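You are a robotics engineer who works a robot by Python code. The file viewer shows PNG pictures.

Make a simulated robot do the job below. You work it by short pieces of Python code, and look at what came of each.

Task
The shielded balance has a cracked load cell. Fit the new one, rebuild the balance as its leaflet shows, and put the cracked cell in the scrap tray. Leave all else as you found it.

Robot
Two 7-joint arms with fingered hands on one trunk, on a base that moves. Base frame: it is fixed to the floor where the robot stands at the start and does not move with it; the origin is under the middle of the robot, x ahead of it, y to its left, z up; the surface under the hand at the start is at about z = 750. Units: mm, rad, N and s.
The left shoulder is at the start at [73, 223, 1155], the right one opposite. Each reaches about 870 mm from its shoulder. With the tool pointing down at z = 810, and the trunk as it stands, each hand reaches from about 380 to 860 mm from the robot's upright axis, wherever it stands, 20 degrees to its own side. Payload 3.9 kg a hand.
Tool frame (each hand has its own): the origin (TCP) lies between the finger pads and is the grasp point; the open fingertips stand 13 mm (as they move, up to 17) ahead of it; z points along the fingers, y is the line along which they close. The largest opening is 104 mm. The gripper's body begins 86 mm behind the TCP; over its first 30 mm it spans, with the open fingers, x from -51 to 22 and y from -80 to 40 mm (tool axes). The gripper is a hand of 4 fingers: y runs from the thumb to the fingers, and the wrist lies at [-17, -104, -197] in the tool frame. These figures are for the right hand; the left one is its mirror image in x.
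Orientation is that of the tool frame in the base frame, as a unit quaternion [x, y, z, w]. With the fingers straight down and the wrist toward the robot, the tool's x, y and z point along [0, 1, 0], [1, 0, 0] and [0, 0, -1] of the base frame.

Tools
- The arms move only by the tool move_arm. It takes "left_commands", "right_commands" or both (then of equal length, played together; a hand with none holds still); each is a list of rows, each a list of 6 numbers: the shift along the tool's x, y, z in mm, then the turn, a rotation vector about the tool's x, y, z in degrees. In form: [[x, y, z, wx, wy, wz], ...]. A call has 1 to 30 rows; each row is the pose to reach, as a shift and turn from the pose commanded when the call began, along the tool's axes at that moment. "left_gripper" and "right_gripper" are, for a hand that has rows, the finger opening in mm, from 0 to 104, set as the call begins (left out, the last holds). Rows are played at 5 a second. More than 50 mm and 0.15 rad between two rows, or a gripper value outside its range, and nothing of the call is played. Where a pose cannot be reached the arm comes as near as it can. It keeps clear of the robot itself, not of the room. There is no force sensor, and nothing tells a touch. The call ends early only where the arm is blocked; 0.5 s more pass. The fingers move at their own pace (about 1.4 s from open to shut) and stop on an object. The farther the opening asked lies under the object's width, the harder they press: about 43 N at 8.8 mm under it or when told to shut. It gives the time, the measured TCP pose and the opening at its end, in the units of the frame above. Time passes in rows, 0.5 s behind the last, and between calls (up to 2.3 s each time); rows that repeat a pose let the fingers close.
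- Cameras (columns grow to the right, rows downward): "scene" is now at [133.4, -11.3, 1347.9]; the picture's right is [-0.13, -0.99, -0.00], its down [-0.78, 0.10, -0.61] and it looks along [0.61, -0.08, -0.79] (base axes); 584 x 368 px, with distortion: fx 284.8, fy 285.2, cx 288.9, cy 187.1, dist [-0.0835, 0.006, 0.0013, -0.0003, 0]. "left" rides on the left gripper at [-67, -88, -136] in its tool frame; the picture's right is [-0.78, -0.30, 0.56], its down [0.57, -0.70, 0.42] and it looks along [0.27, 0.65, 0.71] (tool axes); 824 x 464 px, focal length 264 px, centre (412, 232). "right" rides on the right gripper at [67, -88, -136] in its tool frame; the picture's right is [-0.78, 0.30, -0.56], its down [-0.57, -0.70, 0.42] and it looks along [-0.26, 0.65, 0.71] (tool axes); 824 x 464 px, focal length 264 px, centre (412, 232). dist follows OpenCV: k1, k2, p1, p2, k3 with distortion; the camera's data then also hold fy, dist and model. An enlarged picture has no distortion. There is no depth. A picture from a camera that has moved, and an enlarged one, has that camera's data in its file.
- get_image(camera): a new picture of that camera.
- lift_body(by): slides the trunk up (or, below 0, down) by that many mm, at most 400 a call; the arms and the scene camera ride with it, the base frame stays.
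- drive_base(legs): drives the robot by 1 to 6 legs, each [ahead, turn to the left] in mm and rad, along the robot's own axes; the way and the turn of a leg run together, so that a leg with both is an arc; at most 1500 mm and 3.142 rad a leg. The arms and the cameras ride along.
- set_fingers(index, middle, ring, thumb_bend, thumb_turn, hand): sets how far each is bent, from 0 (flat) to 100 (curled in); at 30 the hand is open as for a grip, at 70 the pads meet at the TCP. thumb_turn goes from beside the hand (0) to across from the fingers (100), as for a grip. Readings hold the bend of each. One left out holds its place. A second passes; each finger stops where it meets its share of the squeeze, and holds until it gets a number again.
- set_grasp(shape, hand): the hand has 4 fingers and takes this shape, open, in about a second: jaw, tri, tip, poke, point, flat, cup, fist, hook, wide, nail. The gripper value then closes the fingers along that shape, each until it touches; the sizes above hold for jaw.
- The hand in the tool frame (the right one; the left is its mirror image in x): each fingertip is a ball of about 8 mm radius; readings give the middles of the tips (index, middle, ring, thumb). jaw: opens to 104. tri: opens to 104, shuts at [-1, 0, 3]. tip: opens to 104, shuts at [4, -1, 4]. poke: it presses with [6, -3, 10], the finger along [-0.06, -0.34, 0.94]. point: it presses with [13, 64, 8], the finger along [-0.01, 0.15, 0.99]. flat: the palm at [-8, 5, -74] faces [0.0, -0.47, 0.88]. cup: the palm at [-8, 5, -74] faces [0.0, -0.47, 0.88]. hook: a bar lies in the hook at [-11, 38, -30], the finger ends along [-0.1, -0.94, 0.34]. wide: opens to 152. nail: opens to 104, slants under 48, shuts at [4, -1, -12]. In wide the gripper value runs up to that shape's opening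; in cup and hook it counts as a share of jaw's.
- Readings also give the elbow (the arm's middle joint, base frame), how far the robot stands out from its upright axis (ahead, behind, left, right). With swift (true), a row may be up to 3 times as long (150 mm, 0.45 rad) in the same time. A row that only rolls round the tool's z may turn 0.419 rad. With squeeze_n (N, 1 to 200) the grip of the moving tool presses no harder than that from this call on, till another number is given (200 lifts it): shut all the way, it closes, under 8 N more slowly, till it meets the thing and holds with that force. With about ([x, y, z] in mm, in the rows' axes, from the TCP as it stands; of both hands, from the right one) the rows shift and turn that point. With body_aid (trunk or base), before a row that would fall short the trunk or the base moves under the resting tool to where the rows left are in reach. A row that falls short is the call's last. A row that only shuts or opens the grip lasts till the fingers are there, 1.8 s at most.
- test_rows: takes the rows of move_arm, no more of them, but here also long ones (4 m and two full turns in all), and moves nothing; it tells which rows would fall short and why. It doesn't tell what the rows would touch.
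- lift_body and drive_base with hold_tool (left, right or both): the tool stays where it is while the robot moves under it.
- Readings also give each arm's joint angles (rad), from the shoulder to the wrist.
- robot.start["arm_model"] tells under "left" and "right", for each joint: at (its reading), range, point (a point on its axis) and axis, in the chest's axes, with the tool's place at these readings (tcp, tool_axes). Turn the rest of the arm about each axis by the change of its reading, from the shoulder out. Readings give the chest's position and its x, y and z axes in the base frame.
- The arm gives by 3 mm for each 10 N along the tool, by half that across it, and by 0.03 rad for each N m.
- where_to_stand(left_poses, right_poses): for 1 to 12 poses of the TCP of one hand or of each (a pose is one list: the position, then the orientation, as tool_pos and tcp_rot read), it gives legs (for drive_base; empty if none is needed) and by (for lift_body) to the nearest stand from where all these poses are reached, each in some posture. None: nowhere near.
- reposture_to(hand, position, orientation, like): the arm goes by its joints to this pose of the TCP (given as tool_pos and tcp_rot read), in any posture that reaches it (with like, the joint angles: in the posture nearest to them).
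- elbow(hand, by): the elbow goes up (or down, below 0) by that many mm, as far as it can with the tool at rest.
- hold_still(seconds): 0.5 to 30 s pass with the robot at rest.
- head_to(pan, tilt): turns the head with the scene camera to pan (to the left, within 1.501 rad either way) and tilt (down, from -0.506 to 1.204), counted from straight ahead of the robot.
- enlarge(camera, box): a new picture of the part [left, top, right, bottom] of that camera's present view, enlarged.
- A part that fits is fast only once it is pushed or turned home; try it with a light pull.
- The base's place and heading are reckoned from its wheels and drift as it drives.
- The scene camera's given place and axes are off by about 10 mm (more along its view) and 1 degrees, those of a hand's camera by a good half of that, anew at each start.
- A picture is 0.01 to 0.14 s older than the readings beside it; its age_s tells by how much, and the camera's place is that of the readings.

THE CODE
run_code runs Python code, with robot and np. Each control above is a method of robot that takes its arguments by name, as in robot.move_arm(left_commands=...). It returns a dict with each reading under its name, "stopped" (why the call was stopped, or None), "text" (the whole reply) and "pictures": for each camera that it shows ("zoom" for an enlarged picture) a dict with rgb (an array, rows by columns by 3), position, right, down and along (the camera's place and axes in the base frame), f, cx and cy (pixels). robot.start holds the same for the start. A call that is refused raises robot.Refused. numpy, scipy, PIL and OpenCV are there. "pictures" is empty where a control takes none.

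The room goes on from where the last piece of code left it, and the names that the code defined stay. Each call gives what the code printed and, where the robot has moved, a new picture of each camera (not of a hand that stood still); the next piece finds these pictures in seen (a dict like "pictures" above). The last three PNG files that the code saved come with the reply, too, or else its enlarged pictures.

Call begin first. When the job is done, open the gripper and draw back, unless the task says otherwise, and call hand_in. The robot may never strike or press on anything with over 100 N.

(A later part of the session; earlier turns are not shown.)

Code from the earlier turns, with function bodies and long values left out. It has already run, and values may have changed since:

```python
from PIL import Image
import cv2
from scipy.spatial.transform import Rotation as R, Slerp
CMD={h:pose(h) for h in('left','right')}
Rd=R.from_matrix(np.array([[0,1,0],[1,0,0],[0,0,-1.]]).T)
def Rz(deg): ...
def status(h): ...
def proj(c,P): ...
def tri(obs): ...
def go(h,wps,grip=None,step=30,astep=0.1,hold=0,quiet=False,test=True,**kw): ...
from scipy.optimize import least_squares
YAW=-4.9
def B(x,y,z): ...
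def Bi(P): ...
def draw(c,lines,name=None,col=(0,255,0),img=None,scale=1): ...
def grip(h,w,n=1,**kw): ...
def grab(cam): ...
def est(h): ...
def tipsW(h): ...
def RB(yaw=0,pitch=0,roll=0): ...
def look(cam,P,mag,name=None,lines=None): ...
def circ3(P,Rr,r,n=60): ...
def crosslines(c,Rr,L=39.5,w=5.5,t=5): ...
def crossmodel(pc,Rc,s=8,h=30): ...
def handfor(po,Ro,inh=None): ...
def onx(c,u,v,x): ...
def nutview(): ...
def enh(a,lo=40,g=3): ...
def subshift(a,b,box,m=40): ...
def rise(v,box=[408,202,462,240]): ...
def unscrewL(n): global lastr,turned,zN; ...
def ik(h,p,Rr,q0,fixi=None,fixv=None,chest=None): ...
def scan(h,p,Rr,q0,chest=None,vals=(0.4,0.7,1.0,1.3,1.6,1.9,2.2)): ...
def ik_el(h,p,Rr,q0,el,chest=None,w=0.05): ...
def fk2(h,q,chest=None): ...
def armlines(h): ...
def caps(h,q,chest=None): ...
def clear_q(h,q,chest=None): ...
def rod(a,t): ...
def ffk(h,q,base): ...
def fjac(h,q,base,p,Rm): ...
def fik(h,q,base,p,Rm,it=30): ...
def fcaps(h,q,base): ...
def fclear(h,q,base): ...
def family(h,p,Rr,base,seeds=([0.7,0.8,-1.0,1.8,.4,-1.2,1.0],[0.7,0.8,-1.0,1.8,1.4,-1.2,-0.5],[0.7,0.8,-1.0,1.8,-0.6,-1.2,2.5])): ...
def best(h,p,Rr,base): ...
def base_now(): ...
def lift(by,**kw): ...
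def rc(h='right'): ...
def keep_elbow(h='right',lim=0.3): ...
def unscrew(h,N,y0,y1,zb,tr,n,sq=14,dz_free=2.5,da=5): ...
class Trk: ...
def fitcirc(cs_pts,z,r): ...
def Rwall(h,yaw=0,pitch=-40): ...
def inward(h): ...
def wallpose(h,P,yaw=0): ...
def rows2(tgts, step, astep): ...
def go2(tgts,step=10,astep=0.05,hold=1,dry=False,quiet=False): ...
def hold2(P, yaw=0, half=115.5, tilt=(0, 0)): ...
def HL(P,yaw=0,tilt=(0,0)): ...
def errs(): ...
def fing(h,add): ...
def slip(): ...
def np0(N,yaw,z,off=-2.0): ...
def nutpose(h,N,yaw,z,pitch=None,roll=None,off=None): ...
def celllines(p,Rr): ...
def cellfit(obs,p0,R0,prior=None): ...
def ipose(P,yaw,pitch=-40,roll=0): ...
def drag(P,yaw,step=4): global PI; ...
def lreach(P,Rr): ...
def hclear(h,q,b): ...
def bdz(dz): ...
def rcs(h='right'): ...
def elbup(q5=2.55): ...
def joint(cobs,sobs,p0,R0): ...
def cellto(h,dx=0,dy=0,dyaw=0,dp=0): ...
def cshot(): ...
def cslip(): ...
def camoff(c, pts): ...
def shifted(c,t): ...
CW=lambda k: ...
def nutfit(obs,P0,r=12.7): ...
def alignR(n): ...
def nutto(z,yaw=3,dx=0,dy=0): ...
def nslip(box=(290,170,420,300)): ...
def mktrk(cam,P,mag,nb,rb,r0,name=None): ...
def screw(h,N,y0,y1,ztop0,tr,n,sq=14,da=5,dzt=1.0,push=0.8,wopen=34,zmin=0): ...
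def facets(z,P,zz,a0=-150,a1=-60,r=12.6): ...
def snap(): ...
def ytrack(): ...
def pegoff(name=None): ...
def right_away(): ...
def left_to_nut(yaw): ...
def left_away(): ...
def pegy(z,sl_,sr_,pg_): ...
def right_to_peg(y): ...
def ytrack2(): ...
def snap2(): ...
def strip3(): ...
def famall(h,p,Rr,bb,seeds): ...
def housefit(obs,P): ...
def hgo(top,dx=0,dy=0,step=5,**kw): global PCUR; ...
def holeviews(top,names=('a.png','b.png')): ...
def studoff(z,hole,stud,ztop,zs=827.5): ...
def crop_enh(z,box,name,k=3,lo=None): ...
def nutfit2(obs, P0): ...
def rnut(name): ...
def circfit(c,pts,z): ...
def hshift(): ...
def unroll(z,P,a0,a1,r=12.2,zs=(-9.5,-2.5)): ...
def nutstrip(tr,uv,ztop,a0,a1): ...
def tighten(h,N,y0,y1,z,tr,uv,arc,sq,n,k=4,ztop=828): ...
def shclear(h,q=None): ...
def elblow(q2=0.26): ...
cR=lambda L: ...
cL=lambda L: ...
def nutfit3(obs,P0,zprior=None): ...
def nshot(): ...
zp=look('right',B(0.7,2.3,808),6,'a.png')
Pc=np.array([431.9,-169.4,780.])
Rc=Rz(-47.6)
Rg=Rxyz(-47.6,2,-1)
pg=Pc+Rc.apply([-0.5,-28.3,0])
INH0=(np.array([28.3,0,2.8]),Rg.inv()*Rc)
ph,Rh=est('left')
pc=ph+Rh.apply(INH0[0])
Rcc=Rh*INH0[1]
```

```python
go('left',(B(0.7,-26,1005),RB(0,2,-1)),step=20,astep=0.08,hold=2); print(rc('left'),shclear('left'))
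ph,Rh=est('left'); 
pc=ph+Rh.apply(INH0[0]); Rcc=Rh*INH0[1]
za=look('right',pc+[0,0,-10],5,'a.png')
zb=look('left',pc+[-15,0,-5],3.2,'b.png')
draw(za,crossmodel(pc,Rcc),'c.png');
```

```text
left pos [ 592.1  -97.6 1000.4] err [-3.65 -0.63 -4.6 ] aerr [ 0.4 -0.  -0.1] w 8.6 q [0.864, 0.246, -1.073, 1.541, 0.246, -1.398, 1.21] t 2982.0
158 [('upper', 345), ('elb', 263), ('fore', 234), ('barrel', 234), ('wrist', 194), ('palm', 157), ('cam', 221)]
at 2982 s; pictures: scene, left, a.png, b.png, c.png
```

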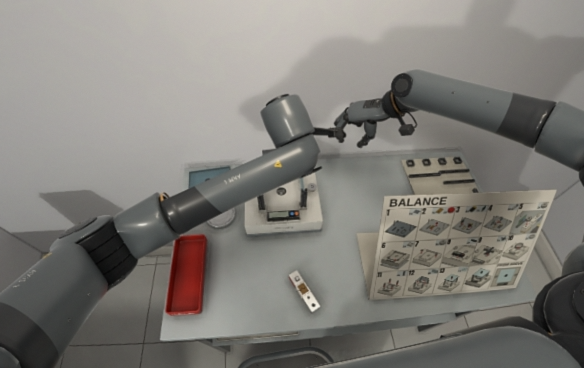

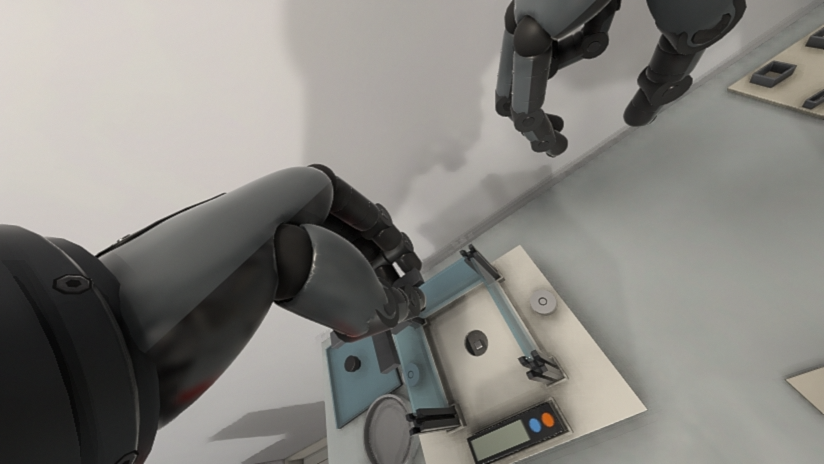

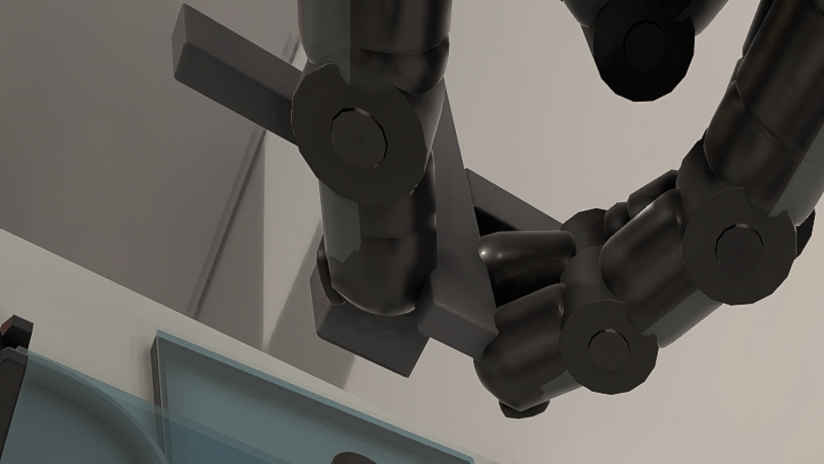

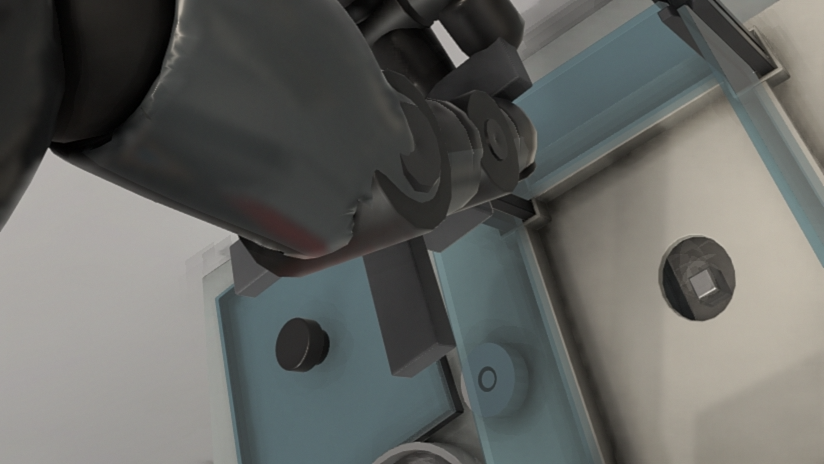

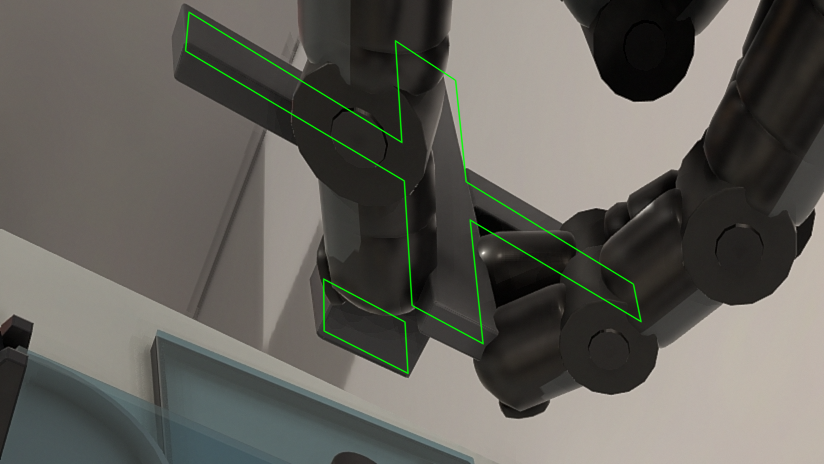

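```python
def enh(z,box,k=3):
    x0,y0,x1,y1=box; g=cv2.cvtColor(np.ascontiguousarray(z['rgb']),cv2.COLOR_RGB2GRAY)[y0:y1,x0:x1].astype(np.float32)
    lo,hi=np.percentile(g,1),np.percentile(g,80); g=np.clip((g-lo)/(hi-lo),0,1)*255
    g=cv2.resize(g,None,fx=k,fy=k,interpolation=cv2.INTER_CUBIC); im=cv2.cvtColor(np.clip(g,0,255).astype(np.uint8),cv2.COLOR_GRAY2RGB)
    for x in range((x0//20+1)*20,x1,20):
        cv2.line(im,((x-x0)*k,0),((x-x0)*k,6),(255,255,0),1); cv2.putText(im,str(x),((x-x0)*k-12,18),0,0.35,(255,255,0),1)
    for y in range((y0//20+1)*20,y1,20):
        cv2.line(im,(0,(y-y0)*k),(6,(y-y0)*k),(255,255,0),1); cv2.putText(im,str(y),(8,(y-y0)*k+4),0,0.35,(255,255,0),1)
    return im
def crossfit(obsL,obsR,pc,Rcc,free=False):
    def f(x):
        Rr=R.from_rotvec(np.radians(x[3:6]))*Rcc; L=41+x[9]; h=30+x[10]; s=8.4+x[11]; t=5+x[12]
        m=lambda a:np.array([{'L':L,'-L':-L,'h':-h,'s':s,'-s':-s,'t':-t}.get(v,v) for v in a],float)
        o=[proj(c,pc+x[:3]+Rr.apply(m(a)))-[u,v] for c,a,u,v in obsL]+[proj(c,pc+x[:3]+x[6:9]+Rr.apply(m(a)))-[u,v] for c,a,u,v in obsR]
        return np.r_[np.concatenate(o),x[6:9]/1.5,x[9]/0.3,x[10]/0.6,x[11]/0.3,x[12]/0.3]
    s=least_squares(f,np.zeros(13),loss='soft_l1',f_scale=2); print(f(s.x)[:-7].round(0)); print('offR',s.x[6:9].round(1),'dims',s.x[9:].round(2))
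    return pc+s.x[:3],R.from_rotvec(np.radians(s.x[3:6]))*Rcc,s.x
oR=[(za,('-L',6,0),184,3),(za,('-L',-6,0),184,44),(za,('-L',-6,'t'),174,77),(za,('-L',6,'t'),171,38),(za,(-6,'-L',0),432,300),(za,(6,'-L',0),497,333),(za,(-6,'-L','t'),418,328),(za,(6,'-L','t'),481,360),(za,('-s','-s','h'),317,334),(za,('s','-s','h'),409,378)]
oL=[(zb,('-L',6,0),393,375),(zb,('-L',-6,0),439,343),(zb,('-L',-6,'t'),457,346),(zb,('-L',6,'t'),412,378),(zb,(-6,'L',0),235,293),(zb,(6,'L',0),230,246),(zb,(-6,'L','t'),254,297),(zb,(6,'-L',0),500,38),(zb,(-6,'-L','t'),532,85),(zb,('-s','s','h'),440,253),(zb,('-s','-s','h'),494,214)]
p1,R1,x1=crossfit(oL,oR,pc,Rcc)
print(Bi(p1),(Rz(YAW).inv()*R1).as_euler('xyz',degrees=True))
def cm(p,Rr,L=41,h=30,s=8.4):
    o=crosslines(p,Rr,L,6,5); sq=lambda z:[p+Rr.apply([a*s,b*s,z]) for a,b in[(1,1),(1,-1),(-1,-1),(-1,1),(1,1)]]
    return o+[sq(-h)]+[[a,b] for a,b in zip(sq(-h),sq(-5))]
draw(za,cm(p1+x1[6:9],R1,41+x1[9],30+x1[10],8.4+x1[11]),'a.png'); draw(zb,cm(p1,R1,41+x1[9],30+x1[10],8.4+x1[11]),'b.png')
Image.fromarray(enh(zb,(210,20,560,390))).save('c.png')
```

```text
[-0.  1.  1. -0.  0. -0. -2. -0.  2.  1.  0. -0.  0.  0. -1. -2.  1.  2. -2.  0. -1. -1. -1.  1.  1. -0.  0.  0.  1. -1. -2. -1.  2.  1. -2. -1.  3.  1. -0.
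  1. -1. -1.]
offR [-0.6  1.6 -0.8] dims [0.81 2.91 0.52 0.29]
[ -2.12   4.75 998.38] [-0.53  0.11  3.68]
at 2982 s; pictures: a.png, b.png, c.png
```

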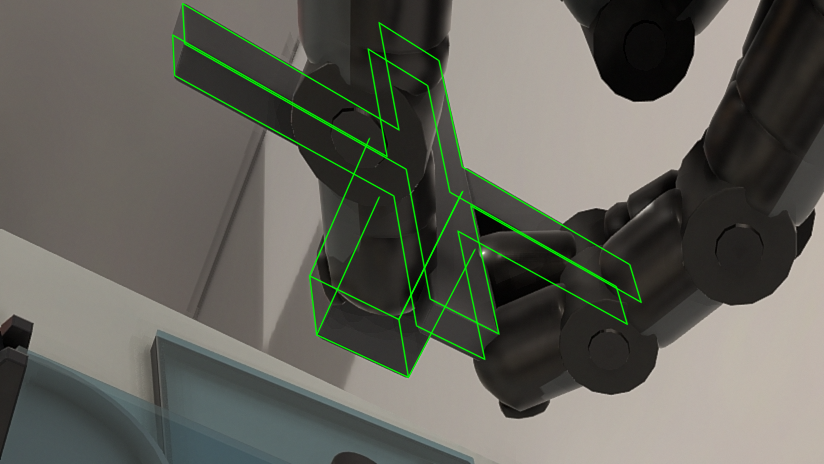

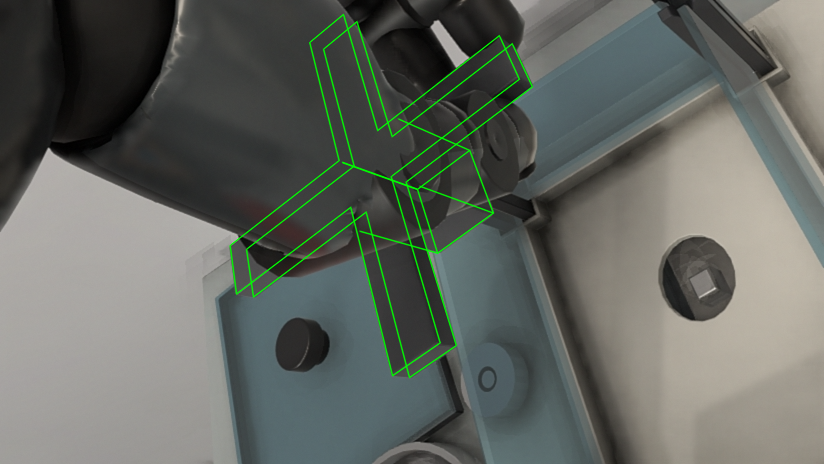

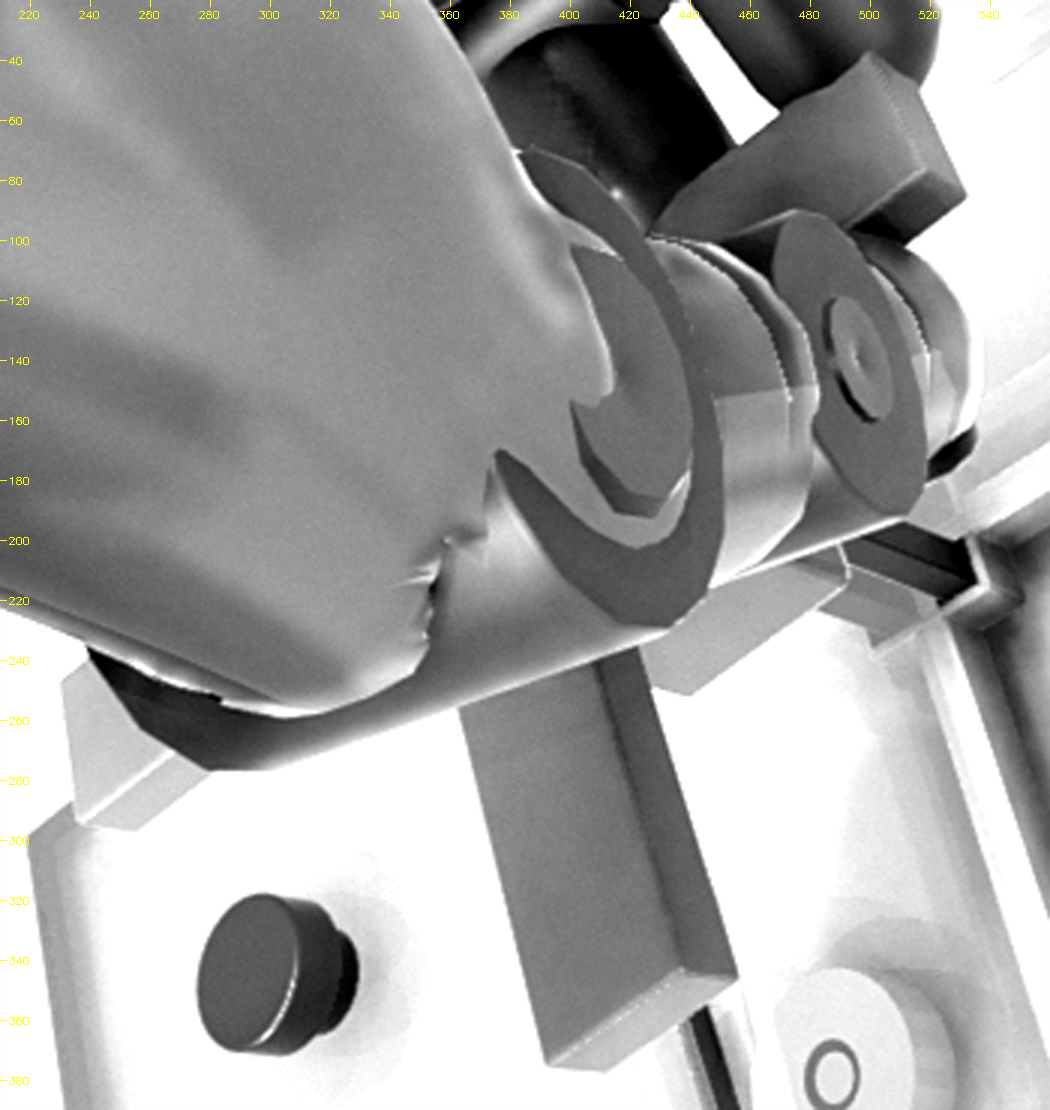

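```python
INH=(Rh.inv().apply(p1-ph),Rh.inv()*R1); print(INH[0].round(2))
CL,CH,CS=41.8,33,8.9
PEG=B(0.7,2.3,808); RPEG=Rz(YAW+1.2)
def pegl(P=None,Rr=None,a=3.8,b=5,dz=1.2):
    P=PEG if P is None else P; Rr=RPEG if Rr is None else Rr
    sq=lambda s,z:[P+Rr.apply([i*s,j*s,z]) for i,j in[(1,1),(1,-1),(-1,-1),(-1,1),(1,1)]]
    return [sq(a,0),sq(b,-dz),circ3(B(0.9,1,816),Rz(0),15.1)]
zl=look('left',PEG,12); zr=look('right',PEG,12)
Image.fromarray(zl['rgb']).save('a.png'); Image.fromarray(zr['rgb']).save('b.png')
Image.fromarray(np.vstack([draw(zl,pegl()),draw(zr,pegl()),draw(zp,pegl())])).save('c.png')
```

```text
[31.44  0.94  2.22]
at 2982 s; pictures: a.png, b.png, c.png
```

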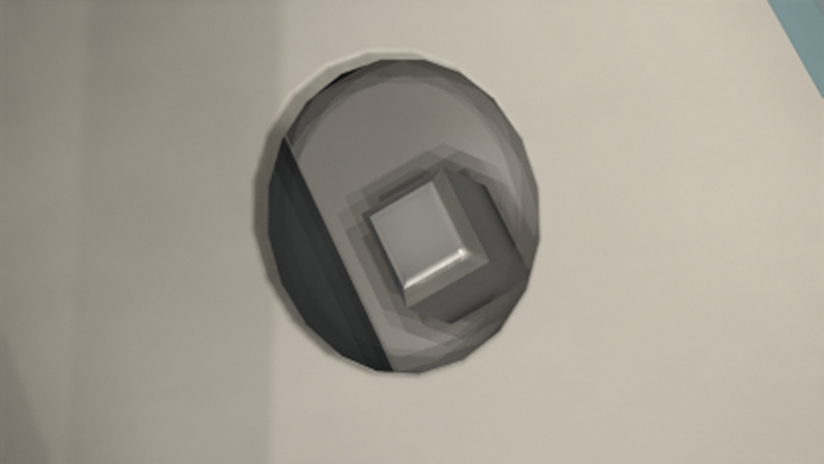

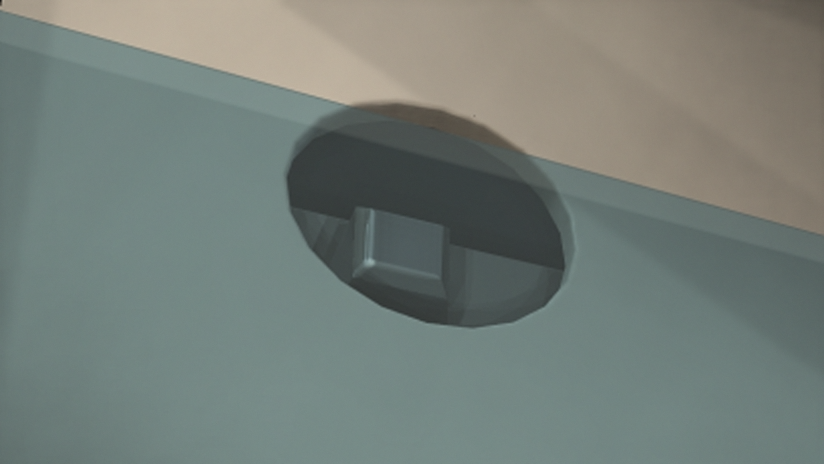

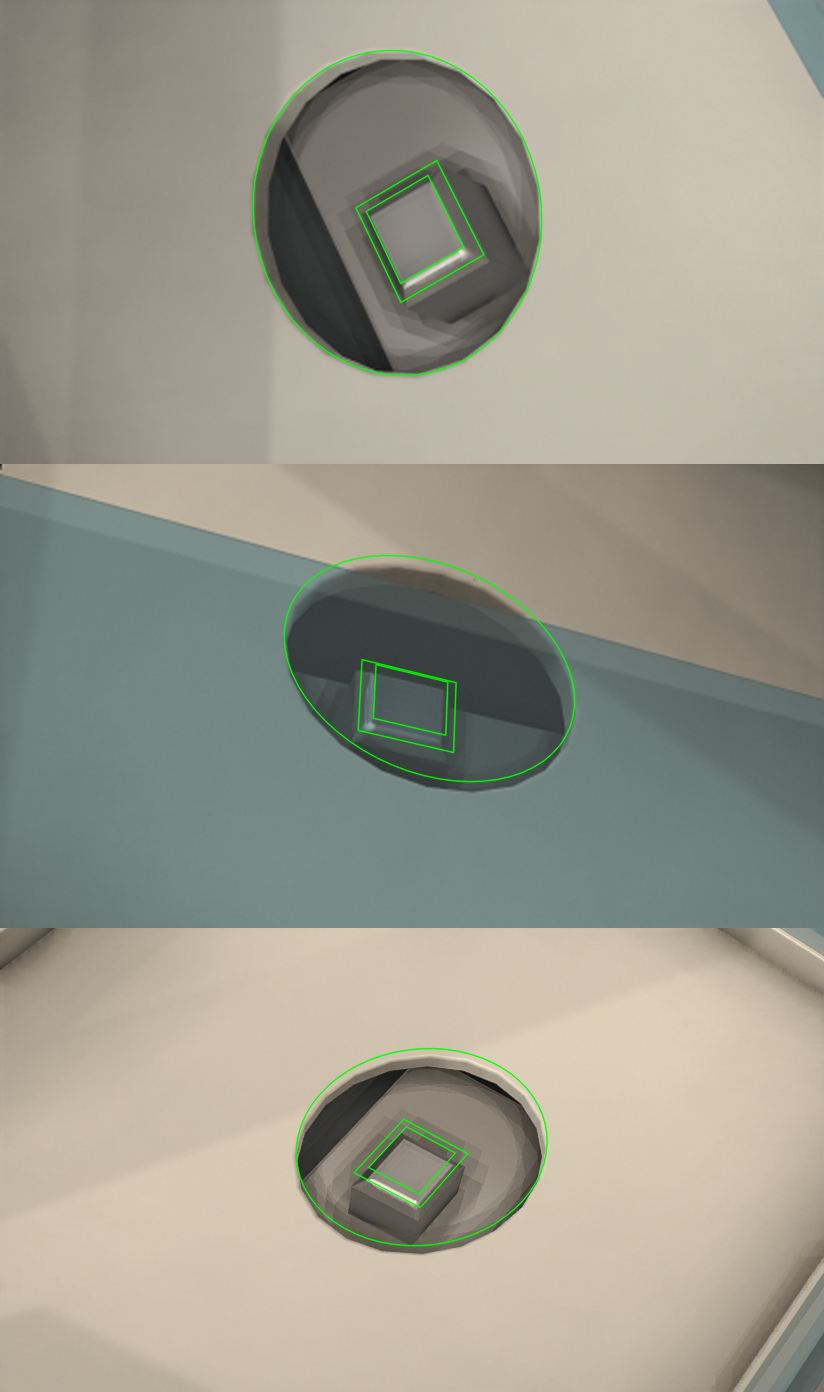

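```python
PEG=B(0.4,2.2,807.8)
zl2=look('left',ph+[15,0,25],2.2,'a.png')
zr2=look('right',ph+[0,0,15],2.6,'b.png')
P,res=tri([(za,358,138),(zb,498,133)]); print(Rh.inv().apply(P-ph).round(1),res)
```

```text
[-10.5 -20.2 -14.5] [0.83 0.83]
at 2982 s; pictures: a.png, b.png
```

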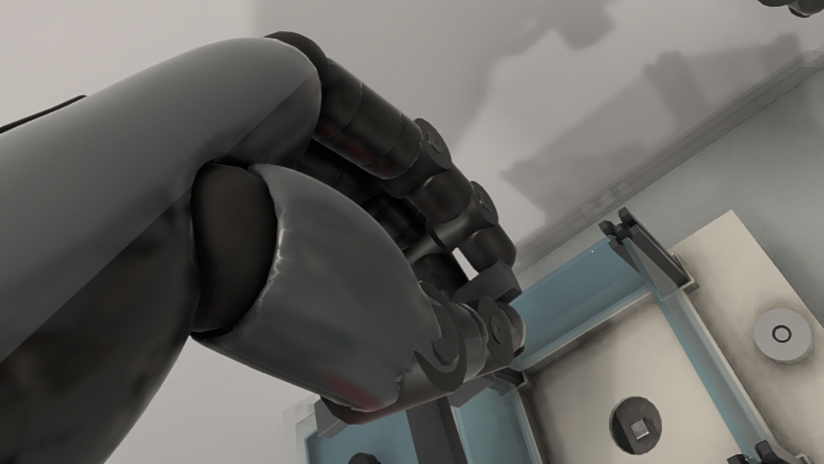

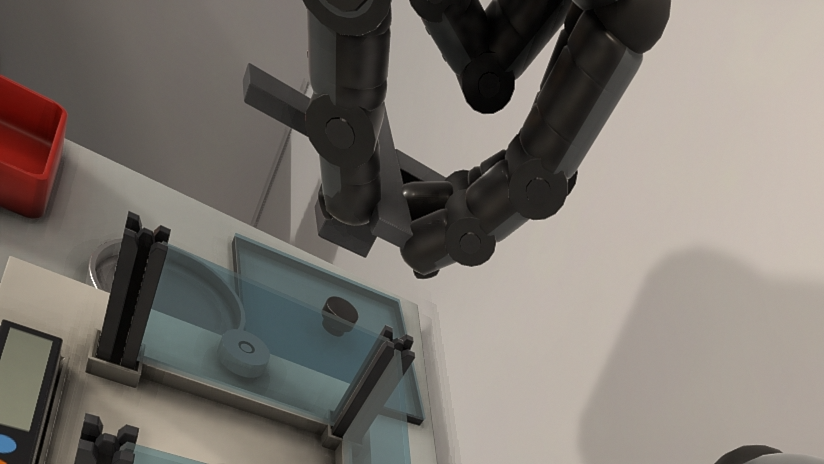

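```python
pt,Rt=handfor(PEG+[0,0,20],RPEG)
print(Bi(pt),(Rz(YAW).inv()*Rt*Rd.inv()).as_euler('xyz',degrees=True))
for a,b in (((484,202),(470,245)),((434,143),(538,190)),((496,321),(339,132)),((290,45),(630,10))):
    P,res=tri([(zl2,*a),(zr2,*b)]); t=Rh.inv().apply(P-ph); print(t.round(1),res.round(1),Bi(pt+Rt.apply(t)).round(1))
```

```text
[ -2.08 -29.15 830.04] [-0.11 -2.08 -2.67]
[-16.   23.5  -6.5] [0.7 0.7] [ 20.4 -46.2 837.4]
[-18.7  31.4 -31.5] [0.5 0.5] [ 27.2 -49.2 862.7]
[-10.7 -19.9 -15.2] [1.5 1.5] [-23.  -38.9 844.5]
[-17.5  28.8 -79.6] [3.1 3.1] [ 23.  -47.7 910.7]
at 2982 s; pictures: none, as the robot has not moved
```

```python
def crossto(zb_,dx=0,dy=0,yaw=0,tilt=(0,0)):
    # stem bottom centre at PEG xy + (dx,dy), height zb_
    Ro=RPEG*Rz(yaw)*R.from_euler('xy',tilt,degrees=True)
    pb=np.array([PEG[0],PEG[1],zb_])+Rz(YAW).apply([dx,dy,0])
    return handfor(pb+Ro.apply([0,0,CH]),Ro)
def crossnow():
    ph,Rh=est('left'); Ro=Rh*INH[1]; pc=ph+Rh.apply(INH[0]); pb=pc+Ro.apply([0,0,-CH])
    print('stem bottom rel peg',(Bi(pb)-Bi(PEG)).round(2),'euler',(RPEG.inv()*Ro).as_euler('xyz',degrees=True).round(1)); return pc,Ro
DL=np.array([3.6,0.6,4.6])
def goL(t,**kw): return go('left',(t[0]+DL,t[1]),**kw)
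goL(crossto(895),step=15,hold=1); pc,Ro=crossnow()
DL=CMD['left'][0]-est('left')[0]; print(DL)
goL(crossto(860),step=10,hold=1); pc,Ro=crossnow()
zl=look('left',pc+[0,0,-30],2.5,'a.png',cm(pc,Ro,CL,CH,CS)+pegl())
zr=look('right',pc+[0,0,-20],3,'b.png',cm(pc,Ro,CL,CH,CS)+pegl())
```

```text
left pos [591.  -98.7 931.1] err [-5.31  0.57 -3.74] aerr [-0.  -0.3  0. ] w 8.5 q [0.803, 0.216, -1.152, 1.407, 0.173, -1.23, 1.22] t 2983.3
stem bottom rel peg [-1.19  0.97 88.38] euler [ 0.1 -0.3  0. ]
[ 4.84 -0.43  3.47]
left pos [593.8 -99.5 895.5] err [-3.75  0.8  -3.22] aerr [-0.  -0.3  0. ] w 9.8 q [0.791, 0.19, -1.201, 1.299, 0.147, -1.136, 1.26] t 2984.5
stem bottom rel peg [ 2.21  0.36 51.83] euler [ 0.  -0.3  0. ]
at 2984 s; pictures: scene, left, a.png, b.png
```

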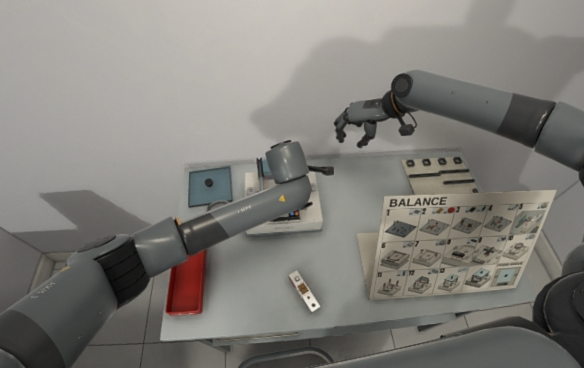

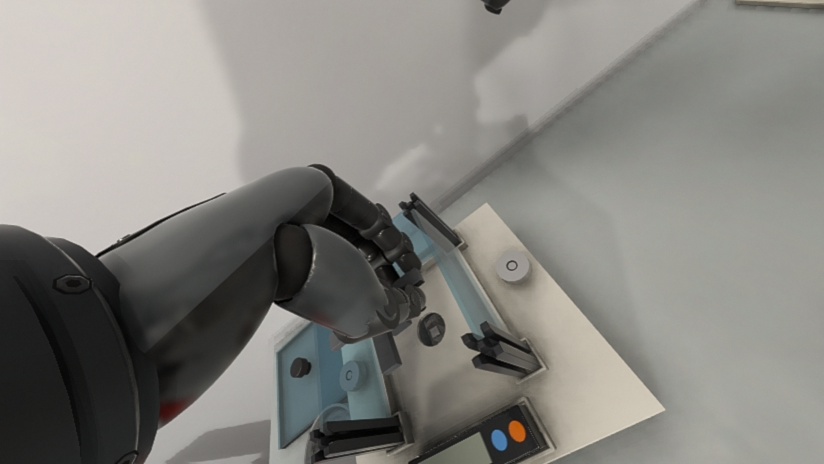

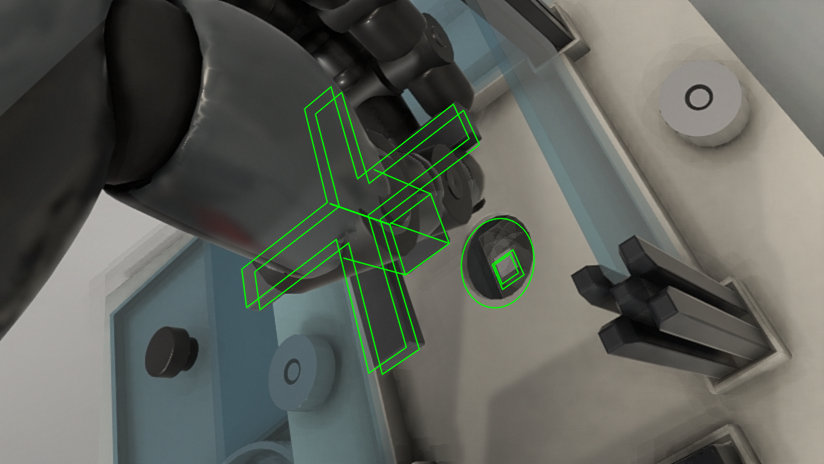

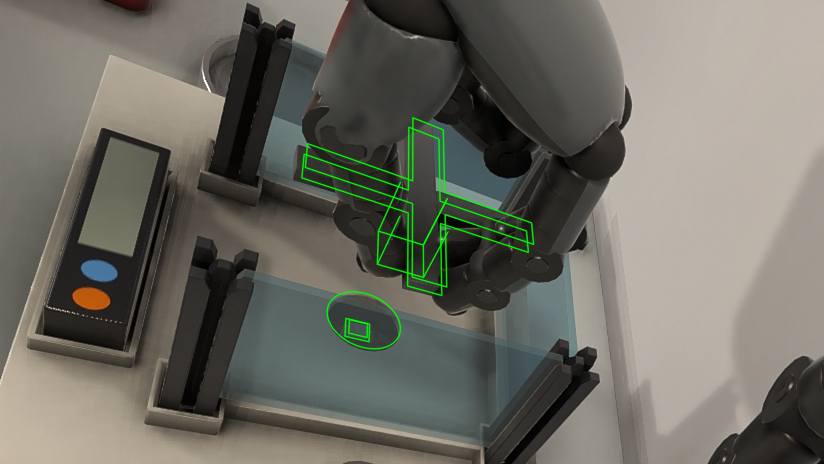

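```python
goL(crossto(835),step=7,hold=1); pc,Ro=crossnow()
goL(crossto(821),step=4,hold=2); pc,Ro=crossnow()
zl=look('left',PEG+[0,0,12],6); zr=look('right',PEG+[0,0,16],6)
Image.fromarray(np.vstack([zl['rgb'],draw(zl,cm(pc,Ro,CL,CH,CS)+pegl())])).save('a.png')
Image.fromarray(np.vstack([zr['rgb'],draw(zr,cm(pc,Ro,CL,CH,CS)+pegl())])).save('b.png')
```

```text
left pos [594.4 -99.4 870.7] err [-3.15  0.9  -3.02] aerr [-0.  -0.3  0. ] w 9.8 q [0.773, 0.164, -1.222, 1.222, 0.12, -1.075, 1.279] t 2985.7
stem bottom rel peg [ 1.62  0.18 27.61] euler [ 0.1 -0.4  0. ]
left pos [594.6 -98.  856.7] err [-2.95  2.3  -3.02] aerr [-0.  -0.3  0. ] w 9.8 q [0.764, 0.148, -1.232, 1.176, 0.106, -1.04, 1.292] t 2987.0
stem bottom rel peg [ 1.5   1.13 13.48] euler [ 0.1 -0.3  0. ]
at 2987 s; pictures: scene, left, a.png, b.png
```

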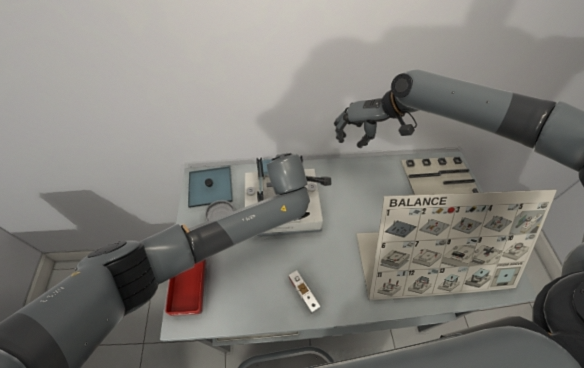

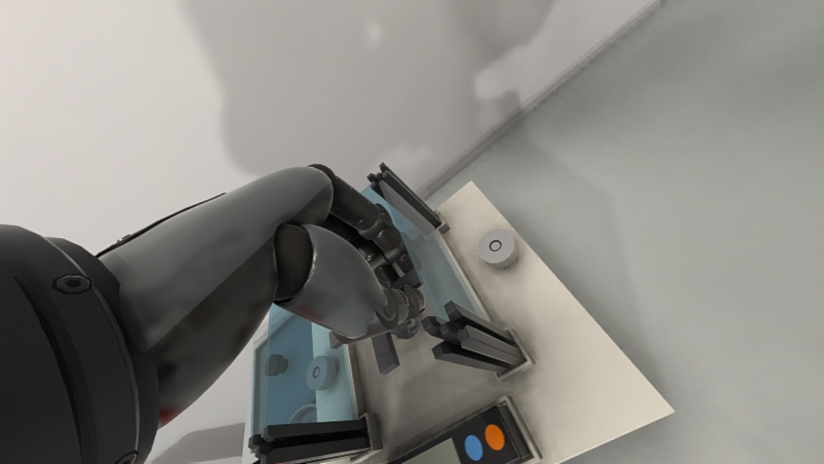

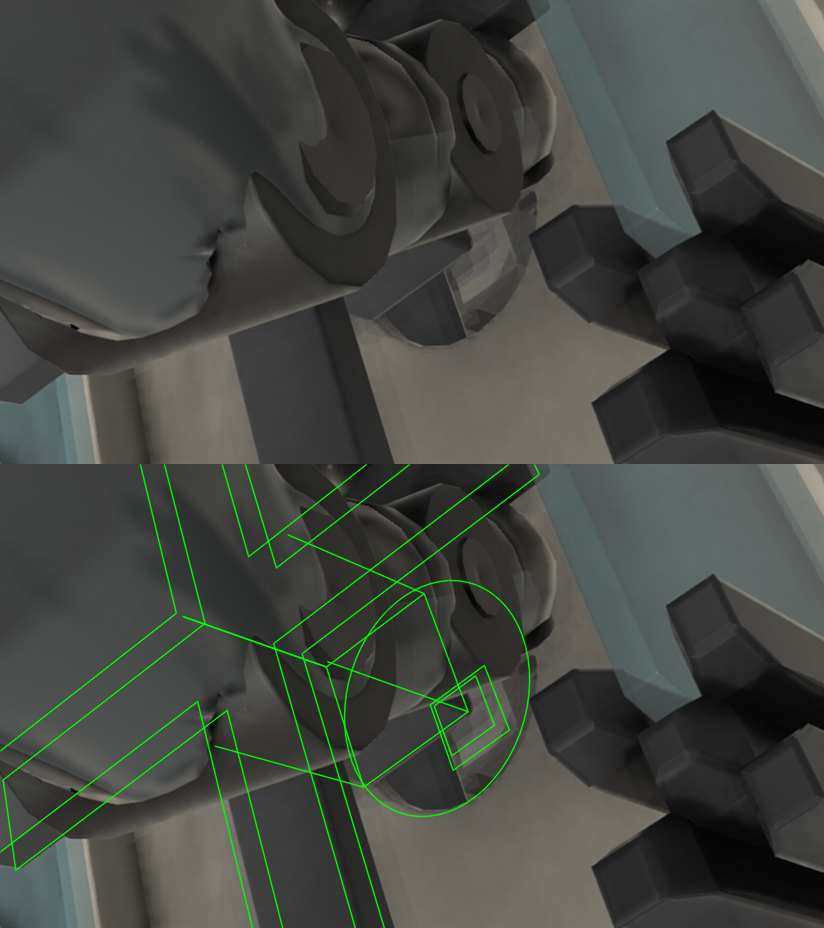

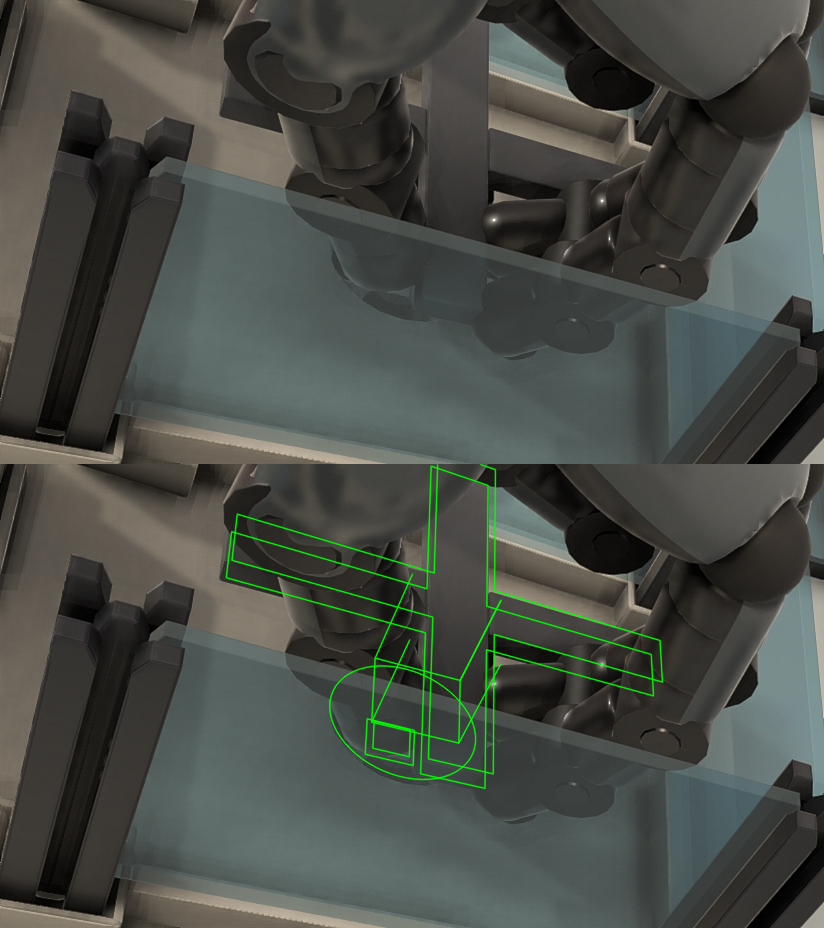

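```python
from scipy.ndimage import map_coordinates, gaussian_filter
def edgefit(z,segs,rng=14,init=(0,0),sig=1.0):
    # segs: list of polylines (world); find the 2D pixel shift with the largest summed normal gradient
    g=gaussian_filter(cv2.cvtColor(np.ascontiguousarray(z['rgb']),cv2.COLOR_RGB2GRAY).astype(float),sig); gy,gx=np.gradient(g)
    Ps=[];Ns=[]
    for L in segs:
        uv=np.array([proj(z,P) for P in L])-0.5; p=[];n=[]
        for a,b in zip(uv[:-1],uv[1:]):
            k=max(1,int(np.linalg.norm(b-a)/2)); d=(b-a)/np.linalg.norm(b-a)
            for i in range(k): p.append(a+(b-a)*(i+.5)/k); n.append([-d[1],d[0]])
        Ps.append(np.array(p)); Ns.append(np.array(n))
    best=(-1,None)
    for dx in np.arange(-rng,rng+.1,0.5)+init[0]:
        for dy in np.arange(-rng,rng+.1,0.5)+init[1]:
            s=0
            for p,n in zip(Ps,Ns):
                c=[p[:,1]+dy,p[:,0]+dx]; v=map_coordinates(gx,c,order=1)*n[:,0]+map_coordinates(gy,c,order=1)*n[:,1]
                s+=np.sqrt(abs(v.mean()))*np.sqrt(len(v))
            if s>best[0]: best=(s,np.array([dx,dy]))
    return best[1]
def arc(a0,a1,c=None,r=15.0):
    c=B(0.9,1,816) if c is None else c
    return [c+Rz(YAW+a).apply([r,0,0]) for a in np.linspace(a0,a1,max(2,int(abs(a1-a0)/8)))]
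def Jc(z,P): return np.array([proj(z,P+Rz(YAW).apply(e))-proj(z,P) for e in np.eye(3)]).T
def shiftdraw(z,segs,d,img,col):
    z2=dict(z); z2['cx']=z['cx']+d[0]; z2['cy']=z['cy']+d[1]; return draw(z2,segs,img=img,col=col)
def crossmeas(hl=((160,200),(200,235),(235,270)),hr=((170,200),(200,230),(230,262)),stem=True,show=True):
    zl=look('left',PEG+[0,0,25]+Rz(YAW).apply([-12,0,0]),5); pc,Ro=crossnow(); zr=look('right',PEG+[0,0,25],6)
    W=lambda *v:pc+Ro.apply(v); L=CL
    sl=[[W(-L,6,0),W(-25,6,0)],[W(-L,-6,-5.3),W(-25,-6,-5.3)],[W(-L,-6,-5.3),W(-L,6,-5.3)],[W(-6,L,-5.3),W(-6,L-7,-5.3)],[W(-6,L,0),W(4,L,0)]]
    if stem: sl+=[[W(-CS,CS,-CH),W(-CS,-CS,-CH)]]
    sr=[[W(-L,-6,-5.3),W(-L+10,-6,-5.3)],[W(-L,-6,-5.3),W(-L,0,-5.3)],[W(6,8,0),W(6,25,0)],[W(-6,-8,0),W(-6,-20,0)],[W(6,-8,0),W(6,-15,0)],[W(8,6,0),W(25,6,0)],[W(8,-6,-5.3),W(17,-6,-5.3)]]
    HLs=[arc(*a) for a in hl]; HRs=[arc(*a) for a in hr]
    dl,dhl,dr,dhr=edgefit(zl,sl,8),edgefit(zl,HLs),edgefit(zr,sr),edgefit(zr,HRs)
    H=B(0.9,1,816); A=[];b=[]
    for z,d,dh in((zl,dl,dhl),(zr,dr,dhr)):
        tw=np.linalg.pinv(Jc(z,H))@dh; J=Jc(z,pc); A.append(J); b.append(d-J@tw)
    A=np.vstack(A);b=np.concatenate(b); t=np.linalg.lstsq(A,b,rcond=None)[0]
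    rel=Bi(pc+Ro.apply([0,0,-CH]))-Bi(PEG)+t
    print('px',dl,dhl,dr,dhr,'corr',t.round(2),'res',(A@t-b).round(1),'=> stem rel peg',rel.round(2))
    if show:
        for z,s_,d,h_,dh,n in((zl,sl,dl,HLs,dhl,'a.png'),(zr,sr,dr,HRs,dhr,'b.png')):
            im=np.clip(z['rgb'].astype(float)*1.7,0,255).astype(np.uint8); shiftdraw(z,s_,d,im,(0,255,0)); shiftdraw(z,h_,dh,im,(255,0,0)); Image.fromarray(im).save(n)
    return rel
crossmeas()
```

```text
stem bottom rel peg [ 1.5   1.13 13.48] euler [ 0.1 -0.3  0. ]
px [ 6. -3.] [ 7.  -3.5] [-6.   0.5] [0. 6.] corr [-1.98 -1.65  2.79] res [-0.1 -0.  -0.   0.1] => stem rel peg [-0.48 -0.52 16.27]
at 2987 s; pictures: a.png, b.png
```

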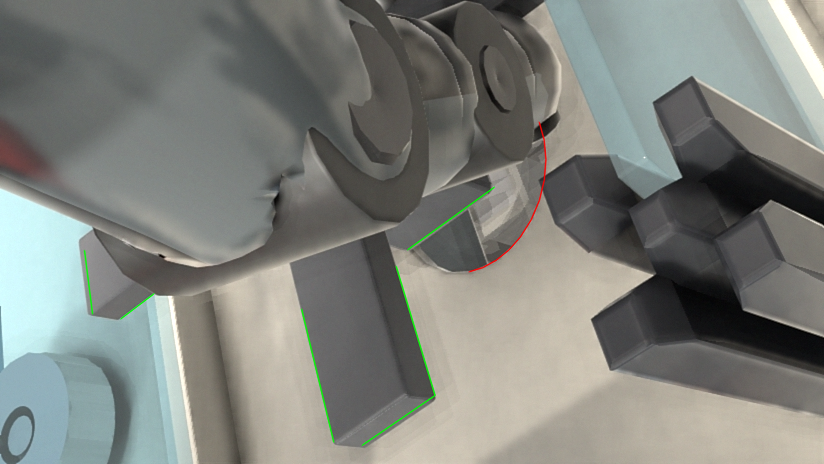

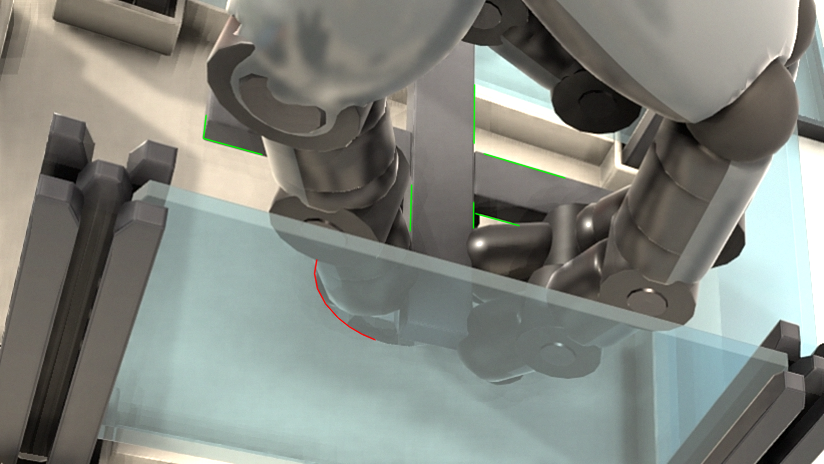

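```python
def dn(dz,dx=0,dy=0,step=2.5,hold=2): 
    go('left',(CMD['left'][0]+Rz(YAW).apply([dx,dy,-dz]),None),step=step,hold=hold)
dn(7); crossmeas(hl=((165,200),(200,235),(235,265)),hr=((170,200),(200,230),(230,250)))
```

```text
left pos [ 595.  -100.   849.3] err [-2.55  0.3  -3.42] aerr [-0.  -0.3  0. ] w 8.8 q [0.761, 0.134, -1.239, 1.145, 0.096, -1.019, 1.299] t 2988.1
stem bottom rel peg [2.5  0.05 5.54] euler [ 0.  -0.3  0. ]
px [ 7.5 -1. ] [ 4.  -9.5] [-11.5  -2.5] [-14.  14.] corr [-0.95  0.9   0.53] res [-8.6 -1.  -7.  10.8] => stem rel peg [1.54 0.94 6.07]
at 2988 s; pictures: scene, left, a.png, b.png
```

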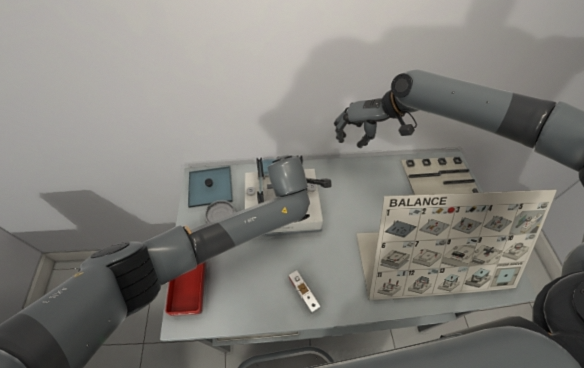

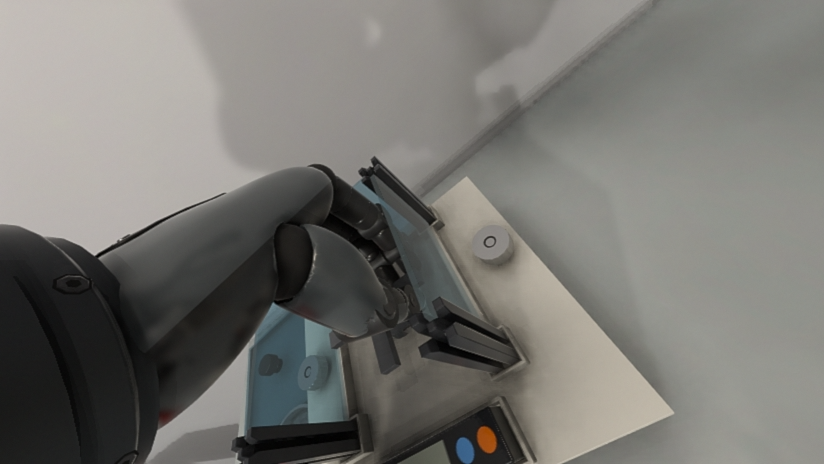

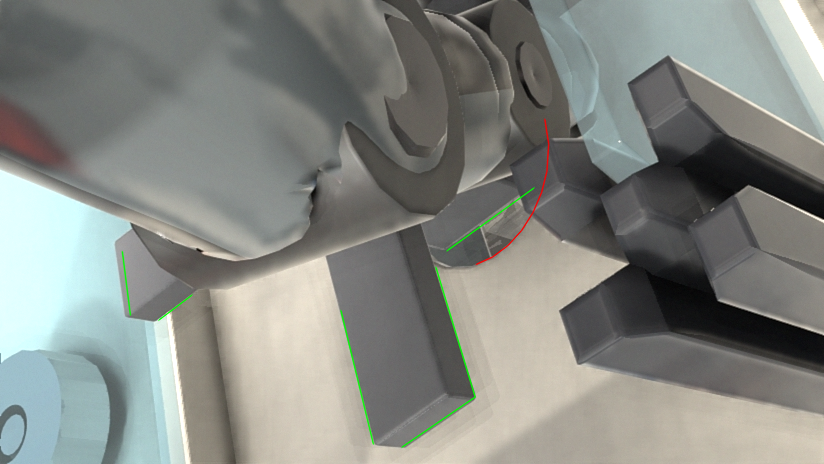

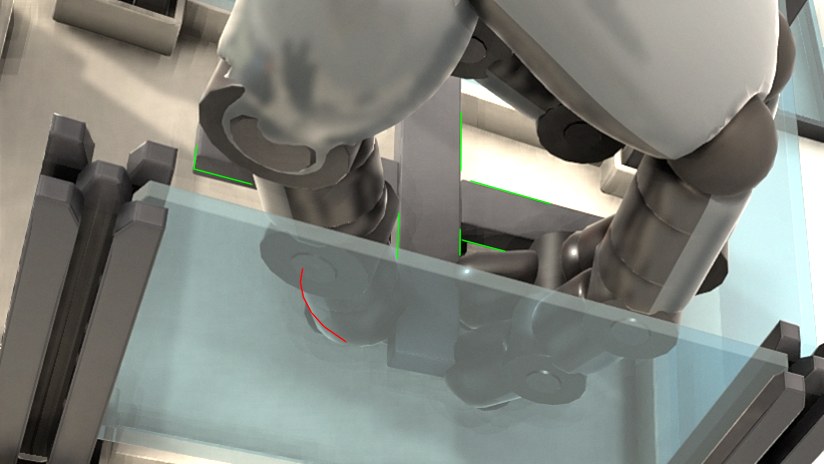

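```python
zl=look('left',B(-7,2,816),16)
pc,Ro=crossnow()
im=np.clip(zl['rgb'].astype(float)*2,0,255).astype(np.uint8); Image.fromarray(im).save('a.png')
im2=im.copy(); draw(zl,cm(pc,Ro,CL,CH,CS)[2:]+pegl(),img=im2); Image.fromarray(im2).save('b.png')
```

```text
stem bottom rel peg [2.5  0.05 5.54] euler [ 0.  -0.3  0. ]
at 2988 s; pictures: a.png, b.png
```

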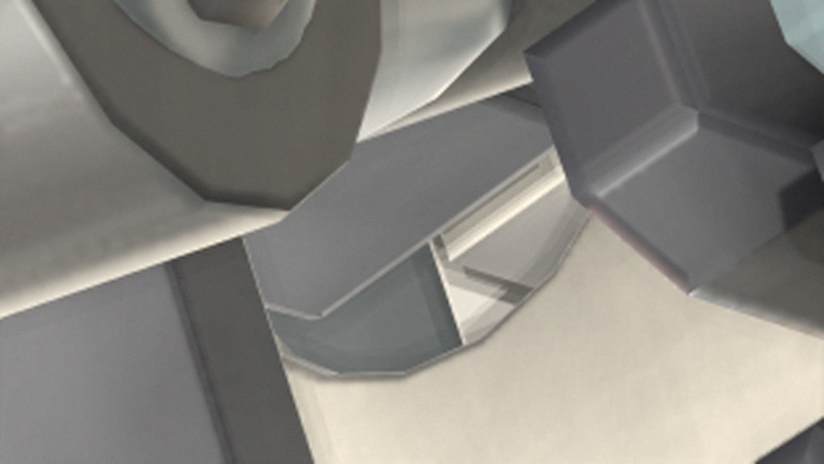

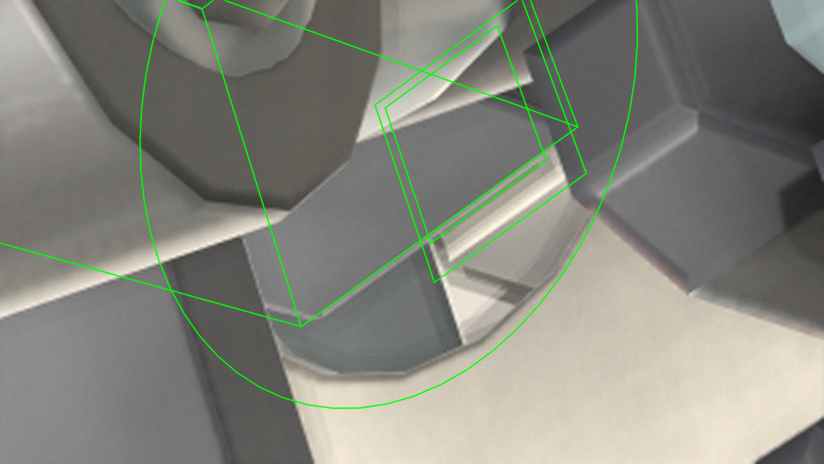

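```python
DHR=np.array([0,6.])
def crossmeas2(hl=((150,175),(175,200),(200,222)),stem=True,k=2):
    zl=look('left',PEG+[0,0,20]+Rz(YAW).apply([-15,5,0]),5); pc,Ro=crossnow(); zr=look('right',PEG+[0,0,25],6)
    W=lambda *v:pc+Ro.apply(v); L=CL
    sl=[[W(-L,6,0),W(-25,6,0)],[W(-L,-6,-5.3),W(-25,-6,-5.3)],[W(-L,-6,-5.3),W(-L,6,-5.3)],[W(-6,L,-5.3),W(-6,L-7,-5.3)],[W(-6,L,0),W(4,L,0)]]
    st=[[W(-CS,CS,-CH),W(-CS,-CS+5,-CH)],[W(-CS,CS,-CH),W(-CS,CS,-CH+4)]]
    sr=[[W(-L,-6,-5.3),W(-L+10,-6,-5.3)],[W(-L,-6,-5.3),W(-L,-2,-5.3)],[W(6,8,0),W(6,25,0)],[W(-6,-8,0),W(-6,-20,0)],[W(6,-8,0),W(6,-15,0)],[W(8,6,0),W(25,6,0)],[W(-6,-L,-5.3),W(6,-L,-5.3)]]
    HLs=[arc(*a) for a in hl]
    dl,dhl,dr=edgefit(zl,sl,12),edgefit(zl,HLs),edgefit(zr,sr,16); ds=edgefit(zl,st,6,init=dl) if stem else dl
    H=B(0.9,1,816); A=[];b=[]
    for z,d,dh in((zl,dl,dhl),(zr,dr,DHR)):
        tw=np.linalg.pinv(Jc(z,H))@dh; J=Jc(z,pc); A.append(J); b.append(d-J@tw)
    A=np.vstack(A);b=np.concatenate(b); t=np.linalg.lstsq(A,b,rcond=None)[0]
    rel=Bi(pc+Ro.apply([0,0,-CH]))-Bi(PEG)+t
    print('px',dl,ds,dhl,dr,'corr',t.round(2),'res',(A@t-b).round(1),'=> stem rel peg',rel.round(2))
    for z,s_,d,n in((zl,sl,dl,'a.png'),(zr,sr,dr,'b.png')):
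        im=np.clip(z['rgb'].astype(float)*k,0,255).astype(np.uint8); shiftdraw(z,s_,d,im,(0,255,0))
        if n=='a.png':
            shiftdraw(z,HLs,dhl,im,(255,0,0))
            if stem: shiftdraw(z,st,ds,im,(0,0,255))
        Image.fromarray(im).save(n)
    return rel
r=crossmeas2()
```

```text
stem bottom rel peg [2.5  0.05 5.54] euler [ 0.  -0.3  0. ]
px [8. 1.] [ 2.  -1.5] [ 4.5 -9.5] [-11.5  -2.5] corr [-3.15 -1.19  2.04] res [-1.8 -0.2 -1.5  2.3] => stem rel peg [-0.66 -1.14  7.57]
at 2988 s; pictures: a.png, b.png
```

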